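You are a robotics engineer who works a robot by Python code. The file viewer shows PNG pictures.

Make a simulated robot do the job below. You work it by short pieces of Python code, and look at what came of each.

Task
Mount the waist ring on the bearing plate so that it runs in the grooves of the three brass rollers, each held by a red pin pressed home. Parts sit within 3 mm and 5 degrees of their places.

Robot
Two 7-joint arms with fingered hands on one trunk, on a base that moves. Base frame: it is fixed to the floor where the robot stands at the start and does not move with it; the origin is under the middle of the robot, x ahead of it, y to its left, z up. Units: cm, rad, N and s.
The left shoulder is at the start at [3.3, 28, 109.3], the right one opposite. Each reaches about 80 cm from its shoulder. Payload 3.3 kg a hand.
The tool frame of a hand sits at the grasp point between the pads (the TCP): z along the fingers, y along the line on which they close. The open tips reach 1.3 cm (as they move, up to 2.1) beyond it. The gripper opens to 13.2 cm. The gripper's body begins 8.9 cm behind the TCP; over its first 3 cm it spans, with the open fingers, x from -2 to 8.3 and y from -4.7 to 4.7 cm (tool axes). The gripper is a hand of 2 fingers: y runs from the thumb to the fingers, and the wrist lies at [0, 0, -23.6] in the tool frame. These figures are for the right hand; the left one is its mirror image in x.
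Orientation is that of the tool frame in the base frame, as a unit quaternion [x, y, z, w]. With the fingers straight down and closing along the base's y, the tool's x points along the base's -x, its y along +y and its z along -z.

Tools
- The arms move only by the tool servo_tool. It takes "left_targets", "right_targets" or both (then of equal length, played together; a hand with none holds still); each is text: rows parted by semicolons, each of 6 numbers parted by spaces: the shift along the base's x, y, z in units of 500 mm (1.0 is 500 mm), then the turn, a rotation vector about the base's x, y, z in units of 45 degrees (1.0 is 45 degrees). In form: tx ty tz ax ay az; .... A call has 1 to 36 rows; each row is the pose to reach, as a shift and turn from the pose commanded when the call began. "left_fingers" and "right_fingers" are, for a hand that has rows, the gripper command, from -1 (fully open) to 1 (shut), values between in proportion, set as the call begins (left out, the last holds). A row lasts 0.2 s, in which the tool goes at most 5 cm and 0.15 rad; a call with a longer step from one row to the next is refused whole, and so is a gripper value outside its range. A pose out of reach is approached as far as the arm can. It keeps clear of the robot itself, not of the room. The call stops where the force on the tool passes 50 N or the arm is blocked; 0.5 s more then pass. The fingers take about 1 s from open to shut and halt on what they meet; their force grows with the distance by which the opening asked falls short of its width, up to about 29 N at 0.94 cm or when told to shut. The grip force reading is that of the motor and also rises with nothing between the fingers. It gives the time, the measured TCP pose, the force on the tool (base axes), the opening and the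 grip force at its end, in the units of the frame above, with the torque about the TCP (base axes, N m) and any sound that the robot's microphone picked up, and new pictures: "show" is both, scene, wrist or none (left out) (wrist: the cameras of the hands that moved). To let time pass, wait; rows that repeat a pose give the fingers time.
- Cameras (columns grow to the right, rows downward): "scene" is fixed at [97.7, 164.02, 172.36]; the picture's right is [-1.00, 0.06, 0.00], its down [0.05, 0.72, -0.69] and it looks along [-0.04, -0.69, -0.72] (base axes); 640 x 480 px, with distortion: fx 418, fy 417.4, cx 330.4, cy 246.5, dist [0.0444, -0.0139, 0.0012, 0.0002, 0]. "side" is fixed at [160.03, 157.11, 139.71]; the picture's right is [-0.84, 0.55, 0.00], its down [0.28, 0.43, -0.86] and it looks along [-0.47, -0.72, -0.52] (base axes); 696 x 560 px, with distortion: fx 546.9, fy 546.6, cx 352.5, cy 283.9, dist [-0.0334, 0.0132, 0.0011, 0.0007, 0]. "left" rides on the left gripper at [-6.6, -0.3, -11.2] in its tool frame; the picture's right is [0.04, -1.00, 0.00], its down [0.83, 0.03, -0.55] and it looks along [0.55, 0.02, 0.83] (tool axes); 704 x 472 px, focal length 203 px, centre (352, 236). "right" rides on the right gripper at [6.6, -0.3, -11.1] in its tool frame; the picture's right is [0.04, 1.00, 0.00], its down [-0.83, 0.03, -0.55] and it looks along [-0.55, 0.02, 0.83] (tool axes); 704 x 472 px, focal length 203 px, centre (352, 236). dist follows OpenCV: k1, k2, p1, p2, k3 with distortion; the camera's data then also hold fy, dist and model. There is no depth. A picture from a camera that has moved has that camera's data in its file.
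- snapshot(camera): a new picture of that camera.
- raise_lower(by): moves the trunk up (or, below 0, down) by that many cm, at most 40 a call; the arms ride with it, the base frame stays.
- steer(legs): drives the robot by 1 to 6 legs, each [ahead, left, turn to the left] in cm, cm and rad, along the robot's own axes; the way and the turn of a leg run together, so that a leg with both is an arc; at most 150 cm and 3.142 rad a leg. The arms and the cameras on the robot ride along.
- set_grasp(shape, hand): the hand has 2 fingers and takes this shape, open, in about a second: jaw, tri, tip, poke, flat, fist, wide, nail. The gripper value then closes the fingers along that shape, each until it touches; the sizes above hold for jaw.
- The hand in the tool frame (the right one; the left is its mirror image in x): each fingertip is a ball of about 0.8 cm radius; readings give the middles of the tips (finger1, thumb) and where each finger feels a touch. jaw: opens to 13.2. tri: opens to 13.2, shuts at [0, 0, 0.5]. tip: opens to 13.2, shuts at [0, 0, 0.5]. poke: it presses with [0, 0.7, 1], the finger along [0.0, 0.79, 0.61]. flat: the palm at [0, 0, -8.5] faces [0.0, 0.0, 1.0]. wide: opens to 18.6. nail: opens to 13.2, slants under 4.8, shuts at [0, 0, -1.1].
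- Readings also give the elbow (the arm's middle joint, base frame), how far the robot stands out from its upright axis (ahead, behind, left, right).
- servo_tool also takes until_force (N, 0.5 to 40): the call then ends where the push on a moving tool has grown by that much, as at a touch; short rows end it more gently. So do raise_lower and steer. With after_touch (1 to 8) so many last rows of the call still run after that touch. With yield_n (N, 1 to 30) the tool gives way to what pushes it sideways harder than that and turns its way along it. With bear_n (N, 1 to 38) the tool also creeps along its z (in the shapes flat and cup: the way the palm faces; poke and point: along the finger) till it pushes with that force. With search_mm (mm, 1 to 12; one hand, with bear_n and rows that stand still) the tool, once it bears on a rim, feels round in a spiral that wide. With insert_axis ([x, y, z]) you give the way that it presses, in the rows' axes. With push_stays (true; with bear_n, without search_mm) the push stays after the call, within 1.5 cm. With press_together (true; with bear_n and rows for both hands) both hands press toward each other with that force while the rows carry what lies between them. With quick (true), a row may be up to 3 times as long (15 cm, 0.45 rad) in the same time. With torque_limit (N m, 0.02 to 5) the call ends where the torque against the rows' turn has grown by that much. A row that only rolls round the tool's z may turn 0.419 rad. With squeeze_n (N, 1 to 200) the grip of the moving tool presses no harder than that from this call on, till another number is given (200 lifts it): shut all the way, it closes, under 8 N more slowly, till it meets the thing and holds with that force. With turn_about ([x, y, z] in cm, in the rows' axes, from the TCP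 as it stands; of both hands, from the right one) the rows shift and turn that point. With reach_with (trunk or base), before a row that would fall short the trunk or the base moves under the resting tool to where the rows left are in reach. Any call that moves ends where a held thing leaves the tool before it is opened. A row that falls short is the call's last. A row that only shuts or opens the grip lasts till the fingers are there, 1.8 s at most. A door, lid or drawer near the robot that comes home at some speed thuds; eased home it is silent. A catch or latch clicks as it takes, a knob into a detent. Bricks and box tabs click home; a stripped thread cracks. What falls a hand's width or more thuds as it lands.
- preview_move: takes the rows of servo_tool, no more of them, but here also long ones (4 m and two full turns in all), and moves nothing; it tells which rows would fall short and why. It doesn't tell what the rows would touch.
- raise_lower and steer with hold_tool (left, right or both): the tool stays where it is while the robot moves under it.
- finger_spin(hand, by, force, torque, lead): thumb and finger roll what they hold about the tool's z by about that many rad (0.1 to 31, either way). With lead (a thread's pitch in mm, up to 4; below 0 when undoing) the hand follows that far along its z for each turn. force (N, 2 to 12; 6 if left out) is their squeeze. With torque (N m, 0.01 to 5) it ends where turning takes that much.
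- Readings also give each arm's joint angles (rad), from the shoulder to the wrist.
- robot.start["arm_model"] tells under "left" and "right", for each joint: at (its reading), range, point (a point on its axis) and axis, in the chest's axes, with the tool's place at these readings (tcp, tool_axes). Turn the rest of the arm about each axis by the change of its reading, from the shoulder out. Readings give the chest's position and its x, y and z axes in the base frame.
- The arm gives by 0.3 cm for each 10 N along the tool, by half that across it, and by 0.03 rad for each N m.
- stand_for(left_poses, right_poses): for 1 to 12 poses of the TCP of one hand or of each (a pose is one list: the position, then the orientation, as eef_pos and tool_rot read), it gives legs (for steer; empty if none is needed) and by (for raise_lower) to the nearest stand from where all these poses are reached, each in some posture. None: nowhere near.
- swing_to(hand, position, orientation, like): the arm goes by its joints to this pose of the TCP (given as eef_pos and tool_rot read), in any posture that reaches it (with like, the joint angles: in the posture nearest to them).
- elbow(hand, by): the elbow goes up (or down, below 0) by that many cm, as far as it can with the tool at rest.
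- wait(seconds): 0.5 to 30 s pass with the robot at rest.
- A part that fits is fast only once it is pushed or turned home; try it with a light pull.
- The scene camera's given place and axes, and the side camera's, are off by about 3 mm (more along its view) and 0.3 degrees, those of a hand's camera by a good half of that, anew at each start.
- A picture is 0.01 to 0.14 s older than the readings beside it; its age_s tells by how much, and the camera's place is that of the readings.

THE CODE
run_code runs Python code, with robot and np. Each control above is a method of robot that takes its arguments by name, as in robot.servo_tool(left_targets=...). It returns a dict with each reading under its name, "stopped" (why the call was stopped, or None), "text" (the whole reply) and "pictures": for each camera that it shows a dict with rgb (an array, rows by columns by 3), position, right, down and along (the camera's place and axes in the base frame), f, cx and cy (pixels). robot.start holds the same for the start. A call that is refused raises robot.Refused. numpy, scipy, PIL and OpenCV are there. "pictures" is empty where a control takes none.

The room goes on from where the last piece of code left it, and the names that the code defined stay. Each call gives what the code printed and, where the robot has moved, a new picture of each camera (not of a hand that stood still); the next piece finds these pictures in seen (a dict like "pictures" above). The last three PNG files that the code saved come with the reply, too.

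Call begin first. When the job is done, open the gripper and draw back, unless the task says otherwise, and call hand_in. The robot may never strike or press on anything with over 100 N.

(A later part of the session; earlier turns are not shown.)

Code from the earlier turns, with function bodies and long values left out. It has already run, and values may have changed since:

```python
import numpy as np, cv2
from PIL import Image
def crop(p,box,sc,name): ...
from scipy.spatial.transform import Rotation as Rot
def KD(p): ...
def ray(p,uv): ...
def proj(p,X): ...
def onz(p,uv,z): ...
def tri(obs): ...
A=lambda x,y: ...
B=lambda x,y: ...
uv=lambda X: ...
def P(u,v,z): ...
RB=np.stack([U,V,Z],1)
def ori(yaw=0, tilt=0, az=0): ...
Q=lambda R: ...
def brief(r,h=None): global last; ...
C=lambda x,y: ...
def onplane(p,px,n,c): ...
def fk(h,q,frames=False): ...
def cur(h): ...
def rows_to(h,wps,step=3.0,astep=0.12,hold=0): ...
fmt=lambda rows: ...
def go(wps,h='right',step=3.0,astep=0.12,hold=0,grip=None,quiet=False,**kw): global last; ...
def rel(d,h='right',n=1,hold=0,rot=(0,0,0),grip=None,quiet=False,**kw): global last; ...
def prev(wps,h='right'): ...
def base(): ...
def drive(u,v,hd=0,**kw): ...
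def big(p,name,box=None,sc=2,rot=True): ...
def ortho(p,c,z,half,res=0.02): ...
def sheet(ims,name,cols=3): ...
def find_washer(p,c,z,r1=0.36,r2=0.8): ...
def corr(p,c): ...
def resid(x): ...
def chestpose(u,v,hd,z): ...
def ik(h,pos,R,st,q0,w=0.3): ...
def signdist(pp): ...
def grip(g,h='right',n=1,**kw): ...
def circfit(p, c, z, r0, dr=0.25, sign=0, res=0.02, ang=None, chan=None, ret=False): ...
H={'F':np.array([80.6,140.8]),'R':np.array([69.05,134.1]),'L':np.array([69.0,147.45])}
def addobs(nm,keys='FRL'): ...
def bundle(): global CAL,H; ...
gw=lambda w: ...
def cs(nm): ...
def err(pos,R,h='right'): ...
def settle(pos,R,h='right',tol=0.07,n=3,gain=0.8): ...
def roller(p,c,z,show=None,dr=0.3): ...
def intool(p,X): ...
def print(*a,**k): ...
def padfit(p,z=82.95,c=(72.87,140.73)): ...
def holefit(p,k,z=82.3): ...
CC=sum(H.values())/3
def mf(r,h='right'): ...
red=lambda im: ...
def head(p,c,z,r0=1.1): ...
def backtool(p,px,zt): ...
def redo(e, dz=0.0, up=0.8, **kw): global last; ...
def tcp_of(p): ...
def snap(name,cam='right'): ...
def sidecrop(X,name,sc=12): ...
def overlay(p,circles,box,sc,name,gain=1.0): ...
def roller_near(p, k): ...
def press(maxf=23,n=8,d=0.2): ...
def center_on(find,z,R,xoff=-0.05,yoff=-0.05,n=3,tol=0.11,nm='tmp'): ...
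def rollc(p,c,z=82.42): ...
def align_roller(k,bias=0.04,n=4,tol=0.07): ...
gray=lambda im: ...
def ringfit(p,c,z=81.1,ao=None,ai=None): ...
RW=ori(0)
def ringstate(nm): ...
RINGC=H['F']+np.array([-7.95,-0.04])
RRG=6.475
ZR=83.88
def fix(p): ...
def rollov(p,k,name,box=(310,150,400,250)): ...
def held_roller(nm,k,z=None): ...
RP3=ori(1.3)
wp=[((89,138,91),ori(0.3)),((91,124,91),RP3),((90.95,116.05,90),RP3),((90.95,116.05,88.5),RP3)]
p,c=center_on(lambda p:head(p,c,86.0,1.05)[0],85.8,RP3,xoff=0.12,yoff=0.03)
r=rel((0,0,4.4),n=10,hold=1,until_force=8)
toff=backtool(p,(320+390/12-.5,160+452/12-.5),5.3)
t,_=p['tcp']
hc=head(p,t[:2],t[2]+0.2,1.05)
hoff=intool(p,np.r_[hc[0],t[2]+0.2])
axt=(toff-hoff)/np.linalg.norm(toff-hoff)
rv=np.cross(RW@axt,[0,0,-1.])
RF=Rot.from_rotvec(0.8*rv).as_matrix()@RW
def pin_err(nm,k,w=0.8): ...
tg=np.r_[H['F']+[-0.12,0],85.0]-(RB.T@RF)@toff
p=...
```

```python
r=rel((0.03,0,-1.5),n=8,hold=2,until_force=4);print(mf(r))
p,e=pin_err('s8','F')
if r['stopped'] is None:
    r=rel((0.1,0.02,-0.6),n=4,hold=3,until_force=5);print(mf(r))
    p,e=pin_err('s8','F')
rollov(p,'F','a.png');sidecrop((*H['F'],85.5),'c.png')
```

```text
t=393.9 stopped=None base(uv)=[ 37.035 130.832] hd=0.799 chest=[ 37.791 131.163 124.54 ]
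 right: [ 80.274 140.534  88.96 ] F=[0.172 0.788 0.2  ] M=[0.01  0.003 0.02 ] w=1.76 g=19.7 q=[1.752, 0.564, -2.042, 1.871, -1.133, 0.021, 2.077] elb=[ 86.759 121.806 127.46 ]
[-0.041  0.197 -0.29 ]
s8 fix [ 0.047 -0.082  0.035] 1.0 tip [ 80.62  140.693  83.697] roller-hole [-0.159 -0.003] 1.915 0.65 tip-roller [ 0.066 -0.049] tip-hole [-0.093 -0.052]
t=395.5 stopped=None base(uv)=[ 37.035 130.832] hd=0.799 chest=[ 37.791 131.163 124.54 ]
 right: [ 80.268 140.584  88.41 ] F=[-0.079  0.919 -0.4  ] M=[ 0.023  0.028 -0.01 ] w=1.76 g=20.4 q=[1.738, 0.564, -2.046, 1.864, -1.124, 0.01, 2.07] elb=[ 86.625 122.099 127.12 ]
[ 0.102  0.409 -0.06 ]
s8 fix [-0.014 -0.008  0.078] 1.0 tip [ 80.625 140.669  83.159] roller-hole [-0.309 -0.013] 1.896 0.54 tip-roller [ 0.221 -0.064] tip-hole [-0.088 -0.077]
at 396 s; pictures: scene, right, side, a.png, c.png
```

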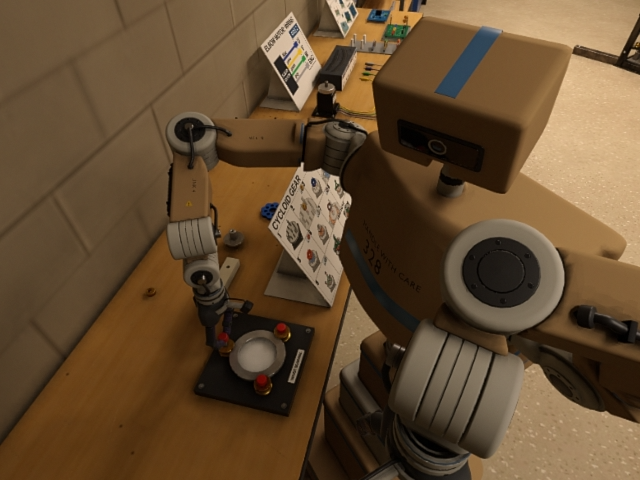

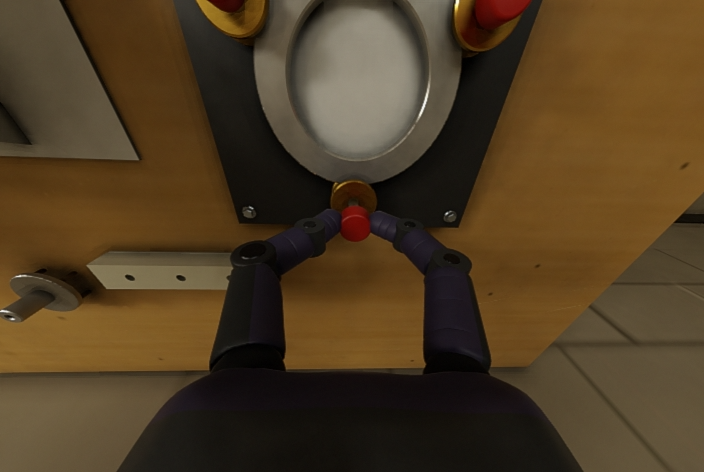

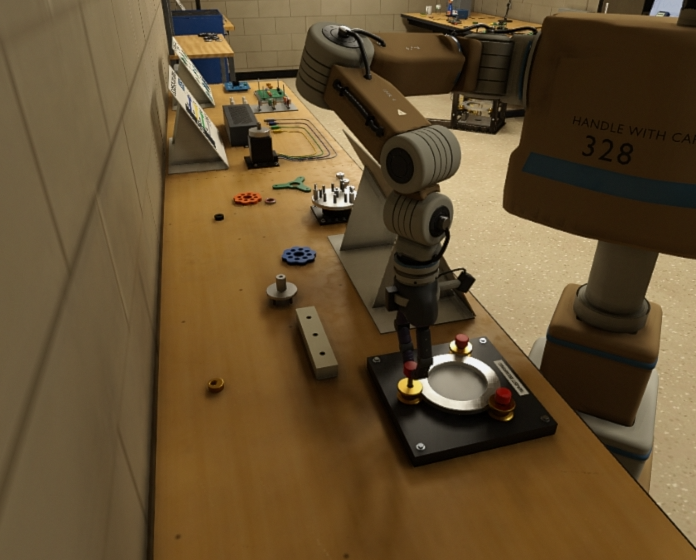

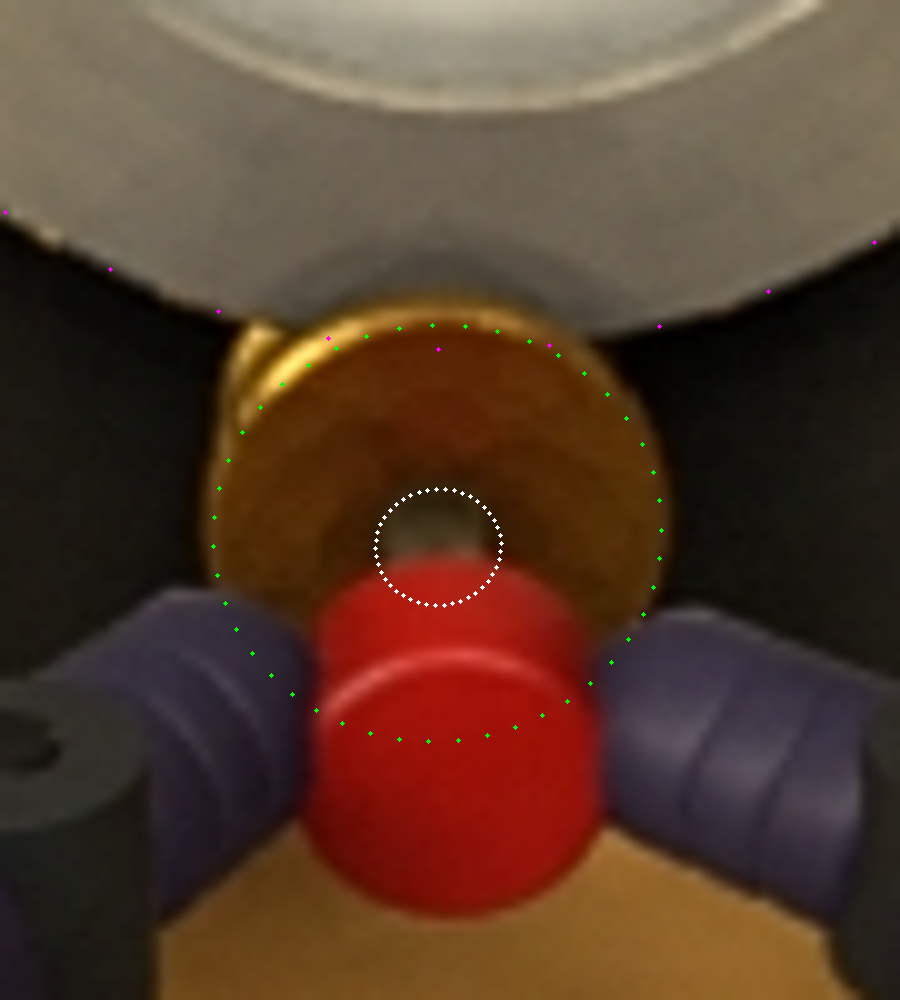

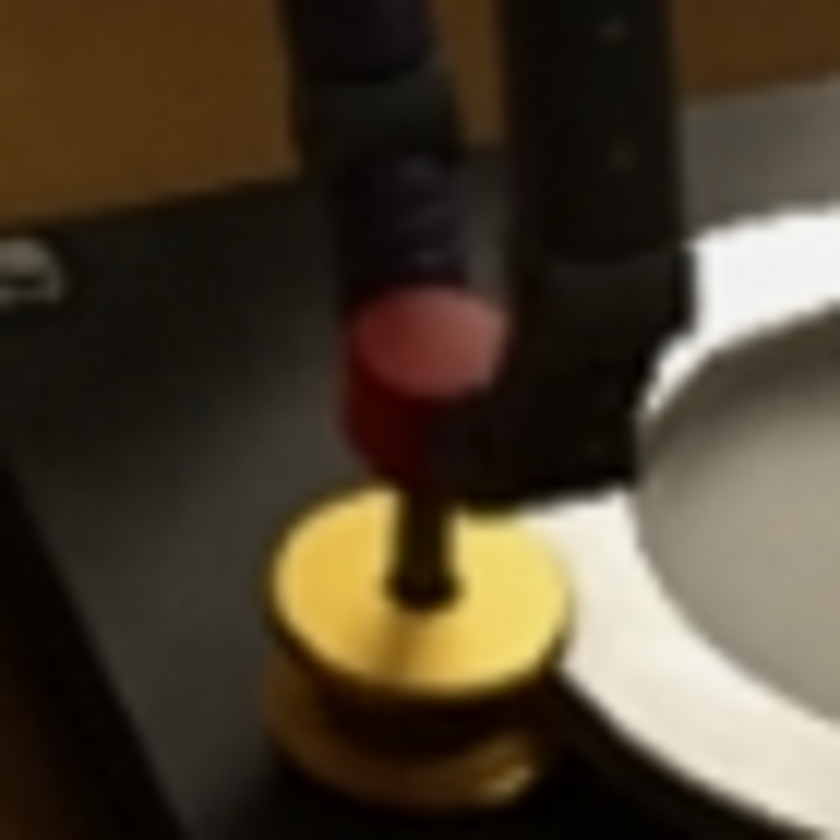

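```python
r=rel((0.14,0.05,-0.2),n=3,hold=3,until_force=6);print(mf(r))
p,e=pin_err('s9','F')
press(maxf=7,n=5,d=0.2)
p,e=pin_err('s10','F');rollov(p,'F','a.png');sidecrop((*H['F'],85.5),'c.png')
```

```text
t=396.9 stopped=None base(uv)=[ 37.035 130.832] hd=0.799 chest=[ 37.755 131.142 124.54 ]
 right: [ 80.512 140.776  88.2  ] F=[-1.431 -0.449  0.9  ] M=[0.01  0.035 0.   ] w=1.76 g=19.8 q=[1.731, 0.56, -2.047, 1.848, -1.121, 0.01, 2.058] elb=[ 86.362 122.237 127.   ]
[-0.813  0.018  1.07 ]
s9 fix [ 0.015 -0.05   0.031] 1.0 tip [ 80.792 140.757  82.889] roller-hole [-0.236 -0.022] 1.914 0.54 tip-roller [0.315 0.033] tip-hole [0.079 0.012]
[ 80.442 140.733  87.83 ] [-0.873 -0.159  0.62 ] [[-0.05, 1.74, 0.51], [-0.03, -1.44, 0.43]] 1.76
[ 80.461 140.739  87.69 ] [-0.226 -0.417  2.01 ] [[-0.05, 1.74, 0.51], [-0.03, -1.44, 0.43]] 1.76
[ 80.609 140.702  87.78 ] [-0.574 -0.777  7.82 ] [[-0.03, 1.62, 0.39], [-0.03, -1.44, 0.43]] 1.8
s10 fix [ 0.04  -0.132  0.084] 1.0 tip [ 80.823 140.788  82.469] roller-hole [0.245 0.014] 1.93 0.69 tip-roller [-0.135  0.029] tip-hole [0.11  0.042]
at 400 s; pictures: scene, right, side, a.png, c.png
```

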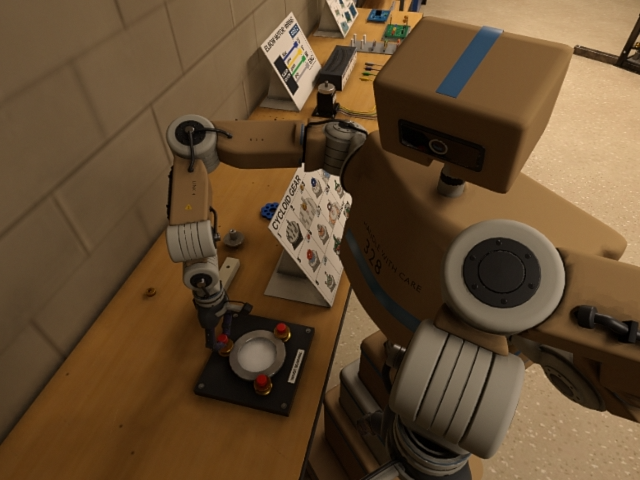

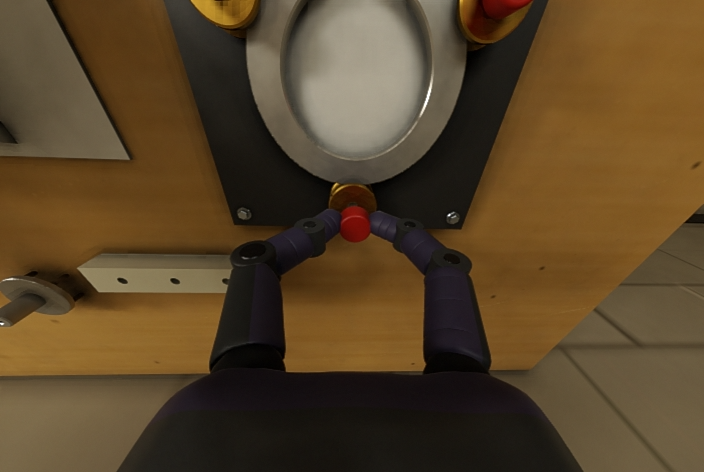

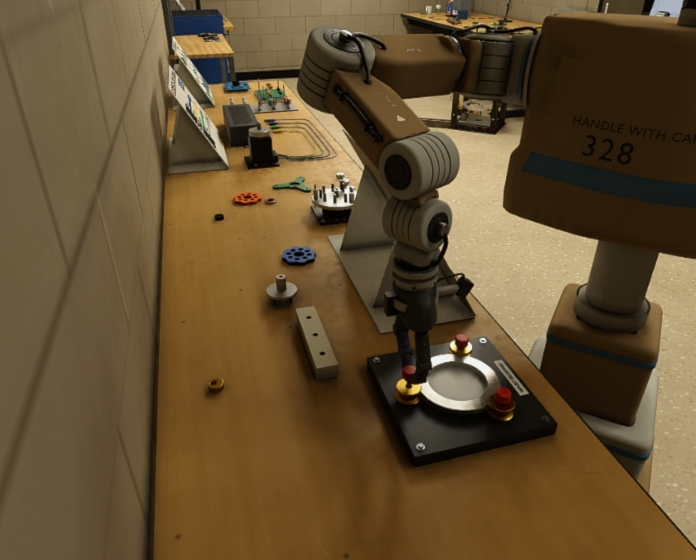

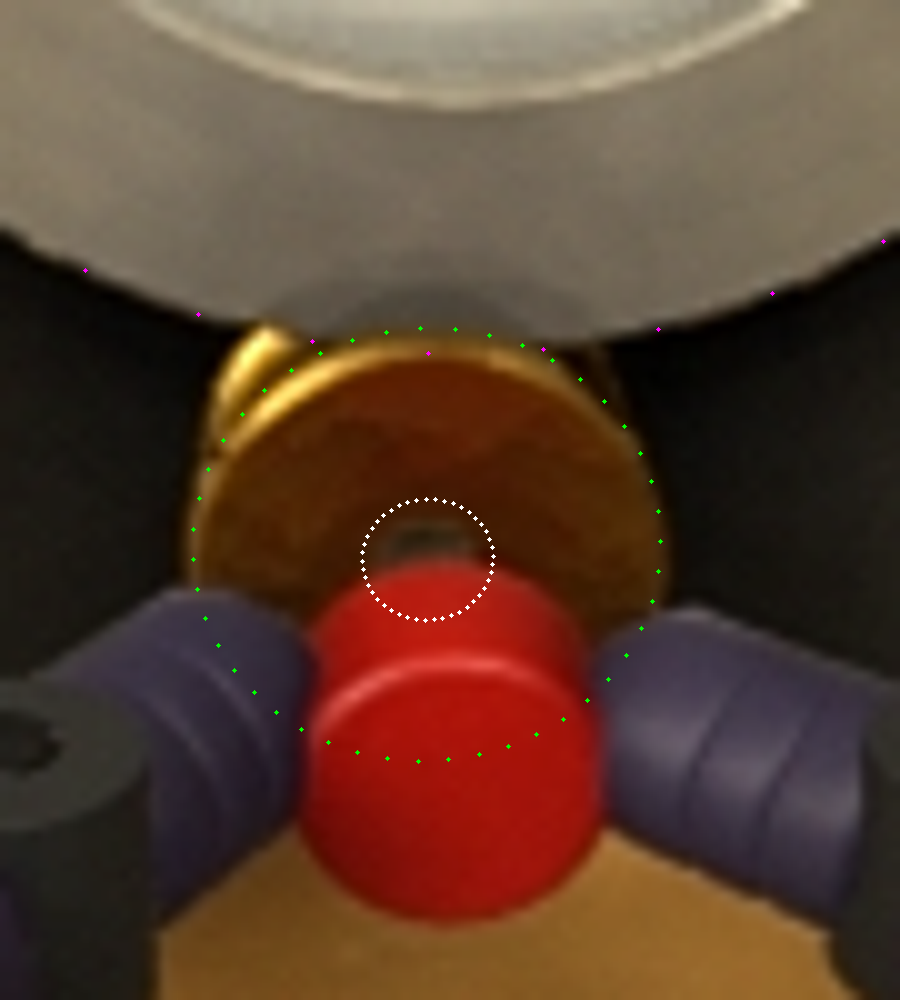

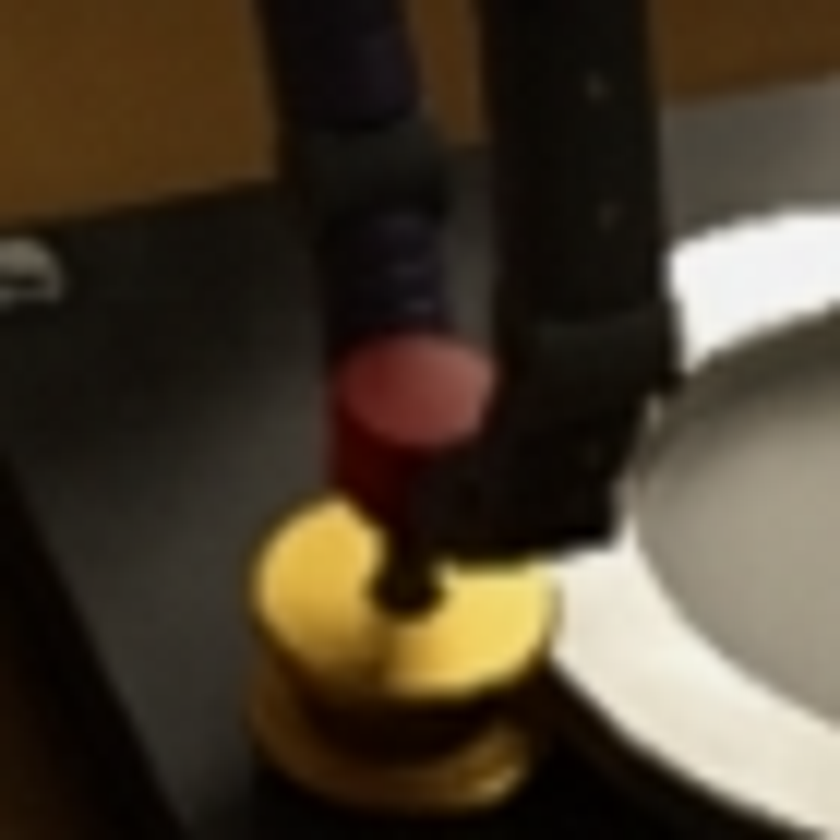

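```python
for i in range(3):
    r=rel((0,0,0.2),n=1,hold=3,quiet=True);f=mf(r);print(cur('right')[0],f)
    if f[2]<-2.5:break
p,e=pin_err('s11','F');rollov(p,'F','a.png');sidecrop((*H['F'],85.5),'c.png')
```

```text
[ 80.615 140.682  87.8  ] [-0.552 -0.613  4.55 ]
[ 80.611 140.66   87.83 ] [-0.762 -0.679  0.99 ]
[ 80.491 140.675  87.84 ] [-0.315  0.635 -3.49 ]
s11 fix [-0.014 -0.052  0.176] 1.0 tip [ 80.834 140.7    82.58 ] roller-hole [ 0.363 -0.026] 1.925 0.46 tip-roller [-0.242 -0.019] tip-hole [ 0.121 -0.045]
at 403 s; pictures: scene, side, a.png, c.png
```

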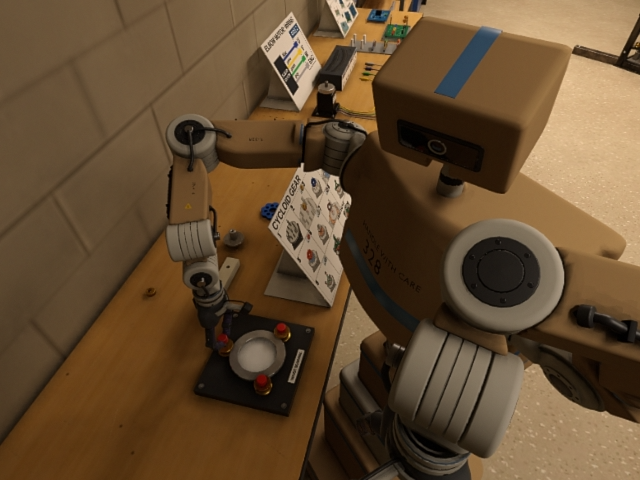

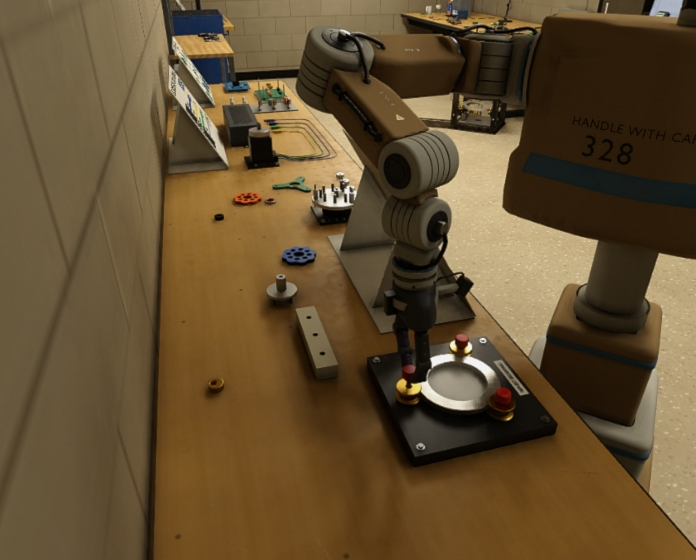

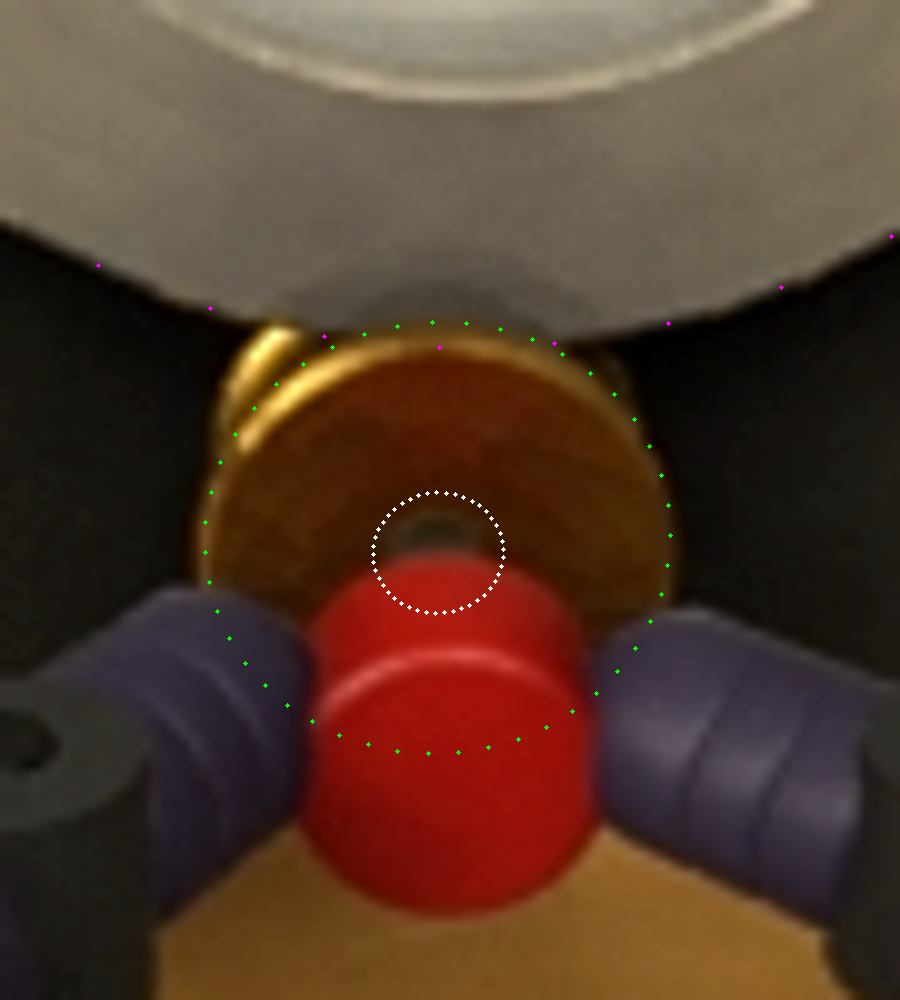

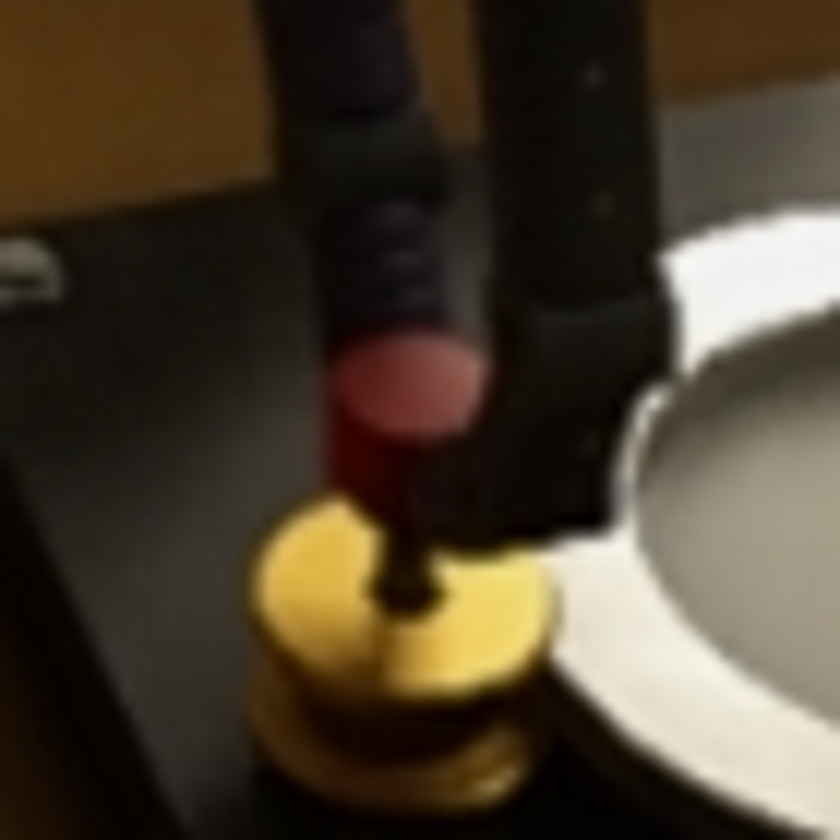

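```python
r=rel((0,0,-0.6),n=3,hold=3,squeeze_n=24);print(mf(r))
press(maxf=20,n=14,d=0.2)
p=fix(cs('s12'));print(p['tcp'][0]);rollov(p,'F','a.png');sidecrop((*H['F'],85.5),'c.png')
```

```text
t=404.2 stopped=None base(uv)=[ 37.035 130.832] hd=0.799 chest=[ 37.721 131.351 124.47 ]
 right: [ 80.526 140.633  87.69 ] F=[-1.549 -1.744  7.6  ] M=[-0.085  0.005  0.02 ] w=1.75 g=23.6 q=[1.717, 0.555, -2.047, 1.836, -1.119, 0.003, 2.053] elb=[ 86.845 122.232 126.66 ]
[-0.037 -1.752  7.24 ]
[ 80.44  140.638  87.57 ] [-0.253 -2.165  9.28 ] [[0.02, 1.6, 0.32], [-0.07, -1.47, 0.37]] 1.78
[ 80.593 140.718  87.55 ] [-0.581 -1.723 11.27 ] [[0.02, 1.6, 0.32], [-0.07, -1.47, 0.37]] 1.76
[ 80.488 140.653  87.23 ] [-1.336 -1.121 10.29 ] [[0.02, 1.6, 0.32], [-0.07, -1.47, 0.37]] 1.76
[ 80.415 140.62   87.07 ] [-0.264 -0.628  9.89 ] [[0.02, 1.6, 0.32], [-0.07, -1.47, 0.37]] 1.77
[ 80.46  140.508  86.94 ] [-0.314 -0.203 10.12 ] [[0.02, 1.6, 0.32], [-0.07, -1.47, 0.37]] 1.77
[ 80.514 140.672  86.73 ] [-0.491 -0.573  9.98 ] [[0.02, 1.6, 0.32], [-0.07, -1.47, 0.37]] 1.76
[ 80.507 140.659  86.64 ] [-0.482 -0.77   9.96 ] [[0.02, 1.6, 0.32], [-0.07, -1.47, 0.37]] 1.76
  >> ['heard: snap']
[ 80.446 140.587  86.24 ] [-0.751 -0.445  9.89 ] [[0.02, 1.6, 0.32], [-0.07, -1.47, 0.37]] 1.76
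[ 80.432 140.73   86.06 ] [-0.288 -0.719 10.16 ] [[0.02, 1.6, 0.32], [-0.07, -1.47, 0.37]] 1.76
[ 80.413 140.692  85.92 ] [-1.149 -1.115 15.52 ] [[0.02, 1.6, 0.32], [-0.02, -1.38, 0.43]] 1.8
[ 80.384 140.683  85.89 ] [ 0.904 -1.812 18.33 ] [[0.02, 1.6, 0.32], [-0.02, -1.38, 0.43]] 1.81
[ 80.48  140.546  86.08 ] [-0.968 -3.396 23.49 ] [[0.02, 1.6, 0.32], [-0.02, -1.38, 0.43]] 1.9
[ 80.589 140.555  86.09 ]
at 417 s; pictures: scene, right, side, a.png, c.png
```

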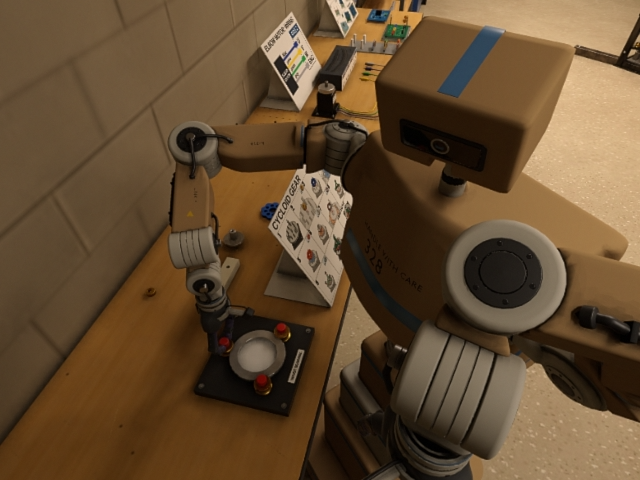

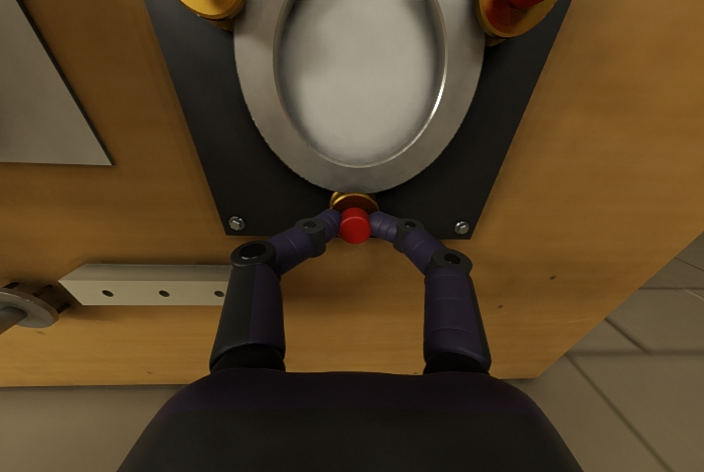

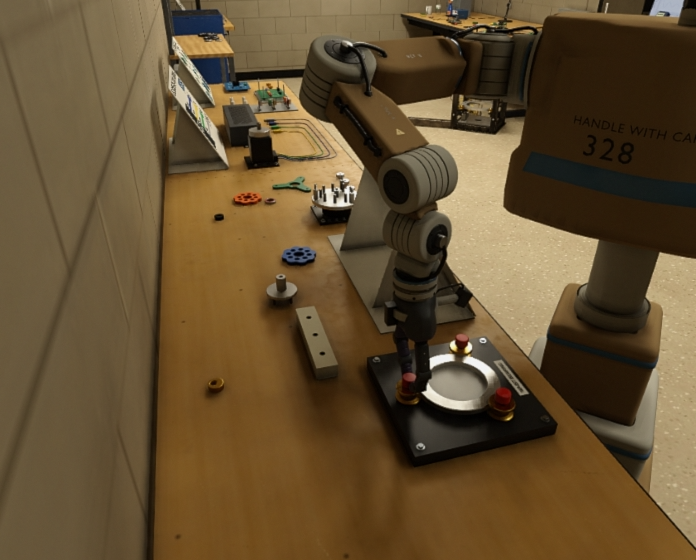

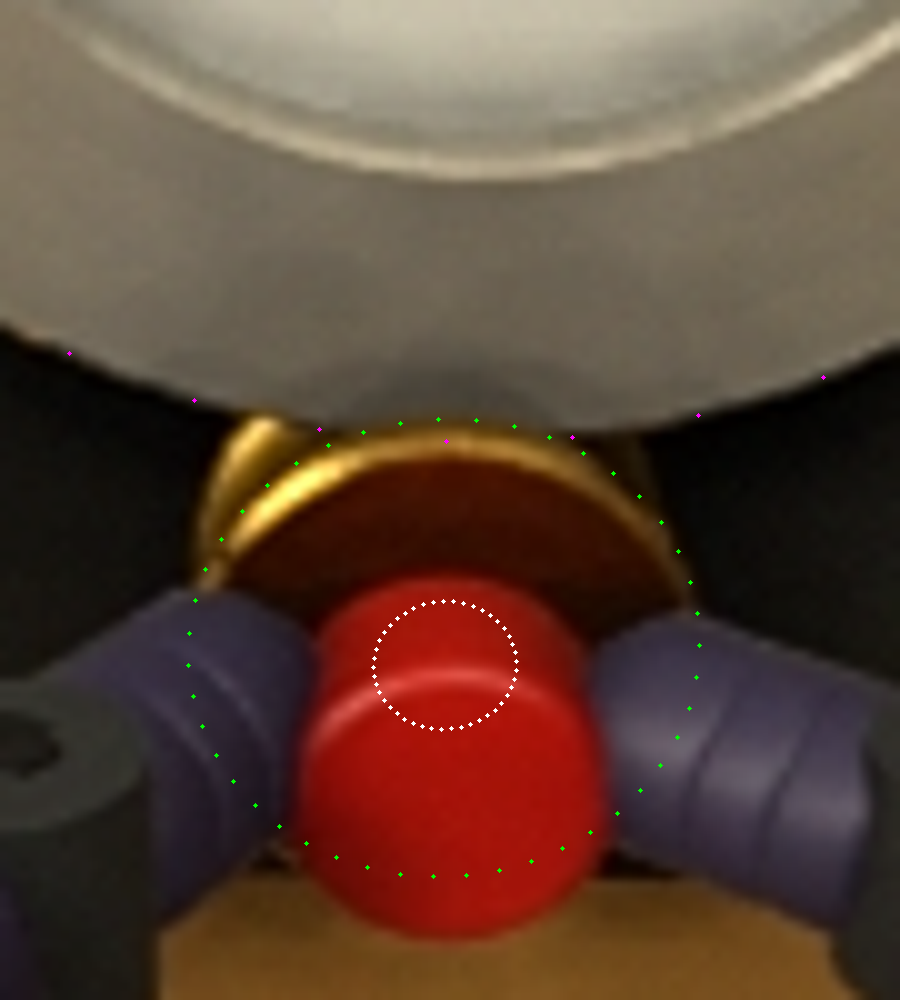

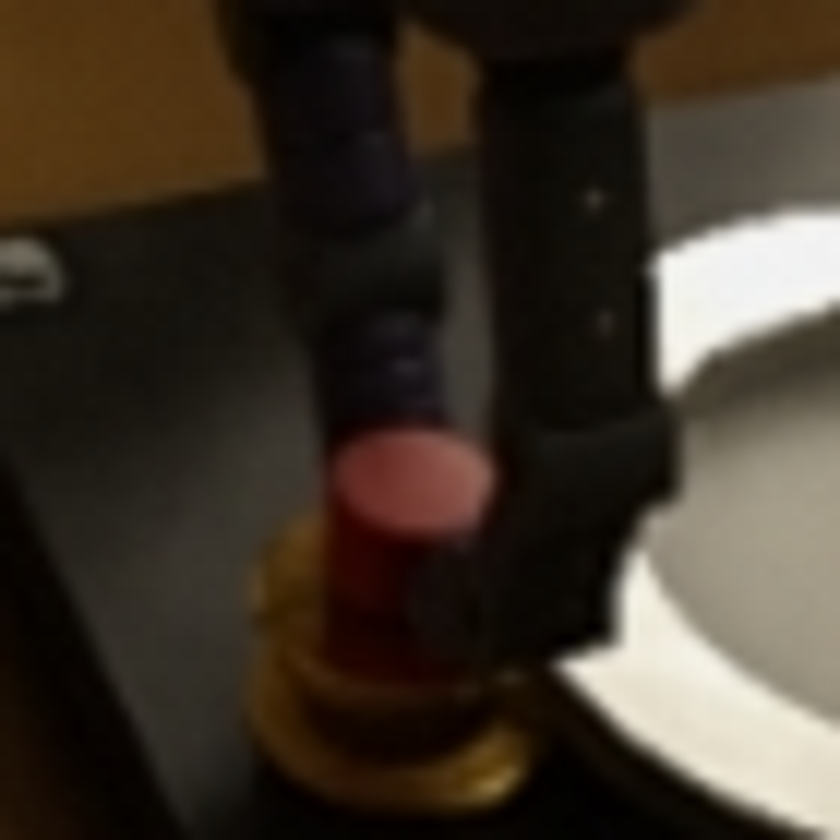

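```python
r=rel((0,0,0.8),n=3,hold=2); brief(r)
r=grip(gw(5.8)); brief(r)
r=rel((0,0,4),n=4,hold=2); brief(r)
```

```text
t=418.5 stopped=None base(uv)=[ 37.035 130.832] hd=0.799 chest=[ 37.7  131.25 124.4 ]
 right: [ 80.436 140.584  86.12 ] F=[-1.665  0.63   5.6  ] M=[-0.003  0.01   0.02 ] w=1.86 g=24.0 q=[1.674, 0.555, -2.051, 1.817, -1.098, -0.033, 2.032] elb=[ 86.727 122.341 125.49 ]
t=418.5 stopped=None base(uv)=[ 37.035 130.832] hd=0.799 chest=[ 37.7  131.25 124.4 ]
 left: [ 39.522 171.733 122.89 ] F=[-0.036 -0.221 -0.7  ] M=[-0.006  0.019 -0.01 ] w=13.18 g=0.1 q=[2.819, 0.489, -2.183, 1.845, -1.454, 1.012, -2.073] elb=[ 17.604 167.569 149.46 ]
 right: [ 80.436 140.584  86.12 ] F=[-1.665  0.63   5.6  ] M=[-0.003  0.01   0.02 ] w=1.86 g=24.0 q=[1.674, 0.555, -2.051, 1.817, -1.098, -0.033, 2.032] elb=[ 86.727 122.341 125.49 ]
t=420.6 stopped=None base(uv)=[ 37.035 130.832] hd=0.799 chest=[ 37.849 131.276 124.42 ]
 right: [ 80.432 140.531  86.14 ] F=[ 0.125 -0.065  0.1  ] M=[-0.032  0.001 -0.02 ] w=5.84 g=0.1 q=[1.674, 0.555, -2.049, 1.819, -1.1, -0.031, 2.035] elb=[ 86.727 122.341 125.49 ]
t=420.6 stopped=None base(uv)=[ 37.035 130.832] hd=0.799 chest=[ 37.849 131.276 124.42 ]
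 left: [ 39.563 171.704 122.89 ] F=[-0.155  0.161  0.6  ] M=[ 0.009 -0.029  0.   ] w=13.18 g=0.1 q=[2.819, 0.489, -2.182, 1.847, -1.454, 1.012, -2.072] elb=[ 17.628 167.493 149.12 ]
 right: [ 80.432 140.531  86.14 ] F=[ 0.125 -0.065  0.1  ] M=[-0.032  0.001 -0.02 ] w=5.84 g=0.1 q=[1.674, 0.555, -2.049, 1.819, -1.1, -0.031, 2.035] elb=[ 86.727 122.341 125.49 ]
t=421.8 stopped=None base(uv)=[ 37.035 130.832] hd=0.799 chest=[ 37.849 131.276 124.42 ]
 right: [ 80.493 140.571  89.91 ] F=[-0.649 -0.937 -0.1  ] M=[-0.006  0.019  0.02 ] w=5.84 g=0.0 q=[1.756, 0.581, -2.005, 1.88, -1.171, 0.031, 2.073] elb=[ 86.395 121.43  127.66 ]
t=421.8 stopped=None base(uv)=[ 37.035 130.832] hd=0.799 chest=[ 37.849 131.276 124.42 ]
 left: [ 39.563 171.704 122.89 ] F=[ 0.567 -0.137 -0.2  ] M=[ 0.032 -0.001  0.04 ] w=13.18 g=0.1 q=[2.819, 0.489, -2.182, 1.847, -1.454, 1.012, -2.072] elb=[ 17.548 167.447 149.44 ]
 right: [ 80.493 140.571  89.91 ] F=[-0.649 -0.937 -0.1  ] M=[-0.006  0.019  0.02 ] w=5.84 g=0.0 q=[1.756, 0.581, -2.005, 1.88, -1.171, 0.031, 2.073] elb=[ 86.395 121.43  127.66 ]
at 422 s; pictures: scene, right, side
```

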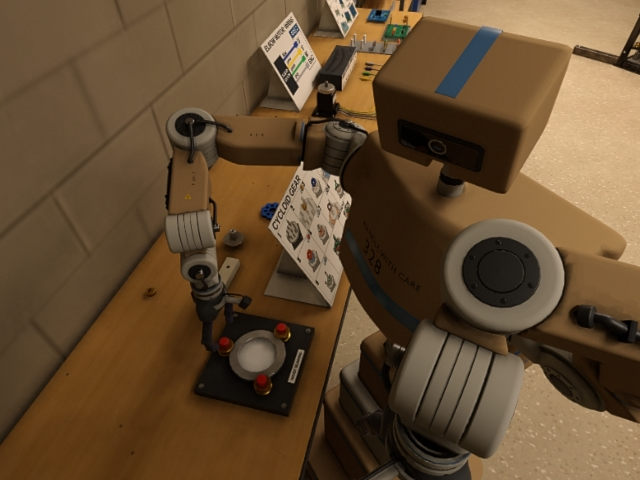

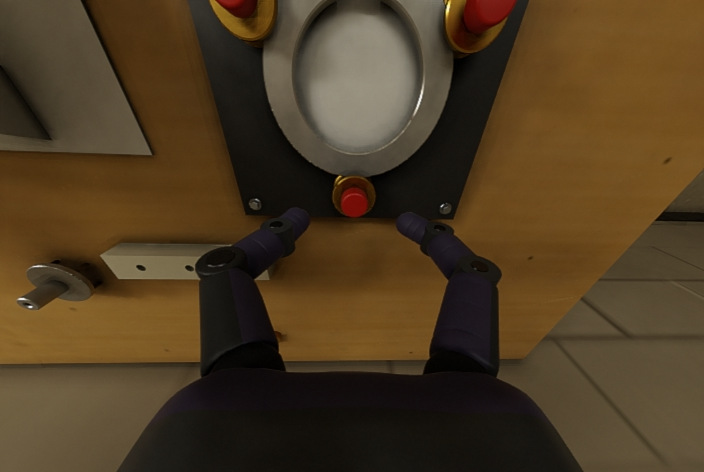

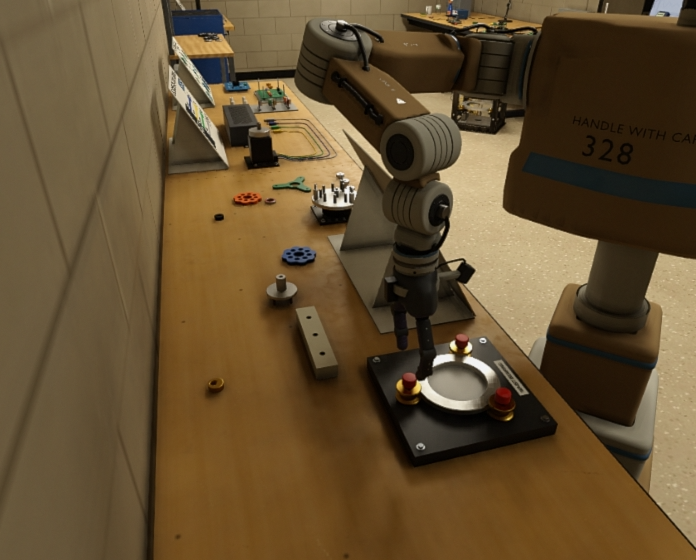

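```python
r=go([((76,140.7,92),RW)],step=1.5,hold=3)
p=cs('fin1')
big(p,'a.png',None,2)
big(snap('sd','side'),'b.png',(370,320,540,440),8)
print(RINGC,ZR,RRG)
for z in (86.1,86.3,86.5):
    print(z,[(k,np.round(head(p,H[k],z,1.03)[0]-np.array(H[k][:2]),2),round(head(p,H[k],z,1.03)[1],3),round(head(p,H[k],z,1.03)[2],2)) for k in 'FRL'])
print(circfit(p,CC,ZR,RRG,0.3,ang=np.r_[np.arange(-100,-22,2.),np.arange(22,101,2.)],sign=-1))
Image.fromarray(ortho(p,CC,83.88,11,0.025)).save('c.png')
```

```text
t=423.3 stopped=None base(uv)=[ 37.035 130.832] hd=0.799 chest=[ 37.837 131.282 124.42 ]
 right: [ 75.821 140.53   91.96 ] F=[ 0.036  0.221 -0.5  ] M=[-0.003  0.01  -0.02 ] w=5.84 g=0.0 q=[1.789, 0.485, -1.943, 2.018, -1.25, 0.044, 2.306] elb=[ 85.599 124.167 128.98 ]
[ 72.763 140.705] 83.88 6.475
86.1 [('F', array([-0.01,  0.06]), 1.078, 0.91), ('R', array([-0.07,  0.03]), 1.093, 0.88), ('L', array([-0.08,  0.08]), 1.089, 0.97)]
86.3 [('F', array([-0.15,  0.05]), 1.07, 0.91), ('R', array([-0.07,  0.1 ]), 1.078, 0.89), ('L', array([-0.08,  0.  ]), 1.074, 0.98)]
86.5 [('F', array([-0.3 ,  0.04]), 1.072, 0.89), ('R', array([-0.07,  0.17]), 1.065, 0.89), ('L', array([-0.08, -0.08]), 1.06, 1.0)]
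(array([ 72.596, 140.786]), 6.457886821695208, 1.0)
at 423 s; pictures: scene, right, side, a.png, b.png, c.png
```

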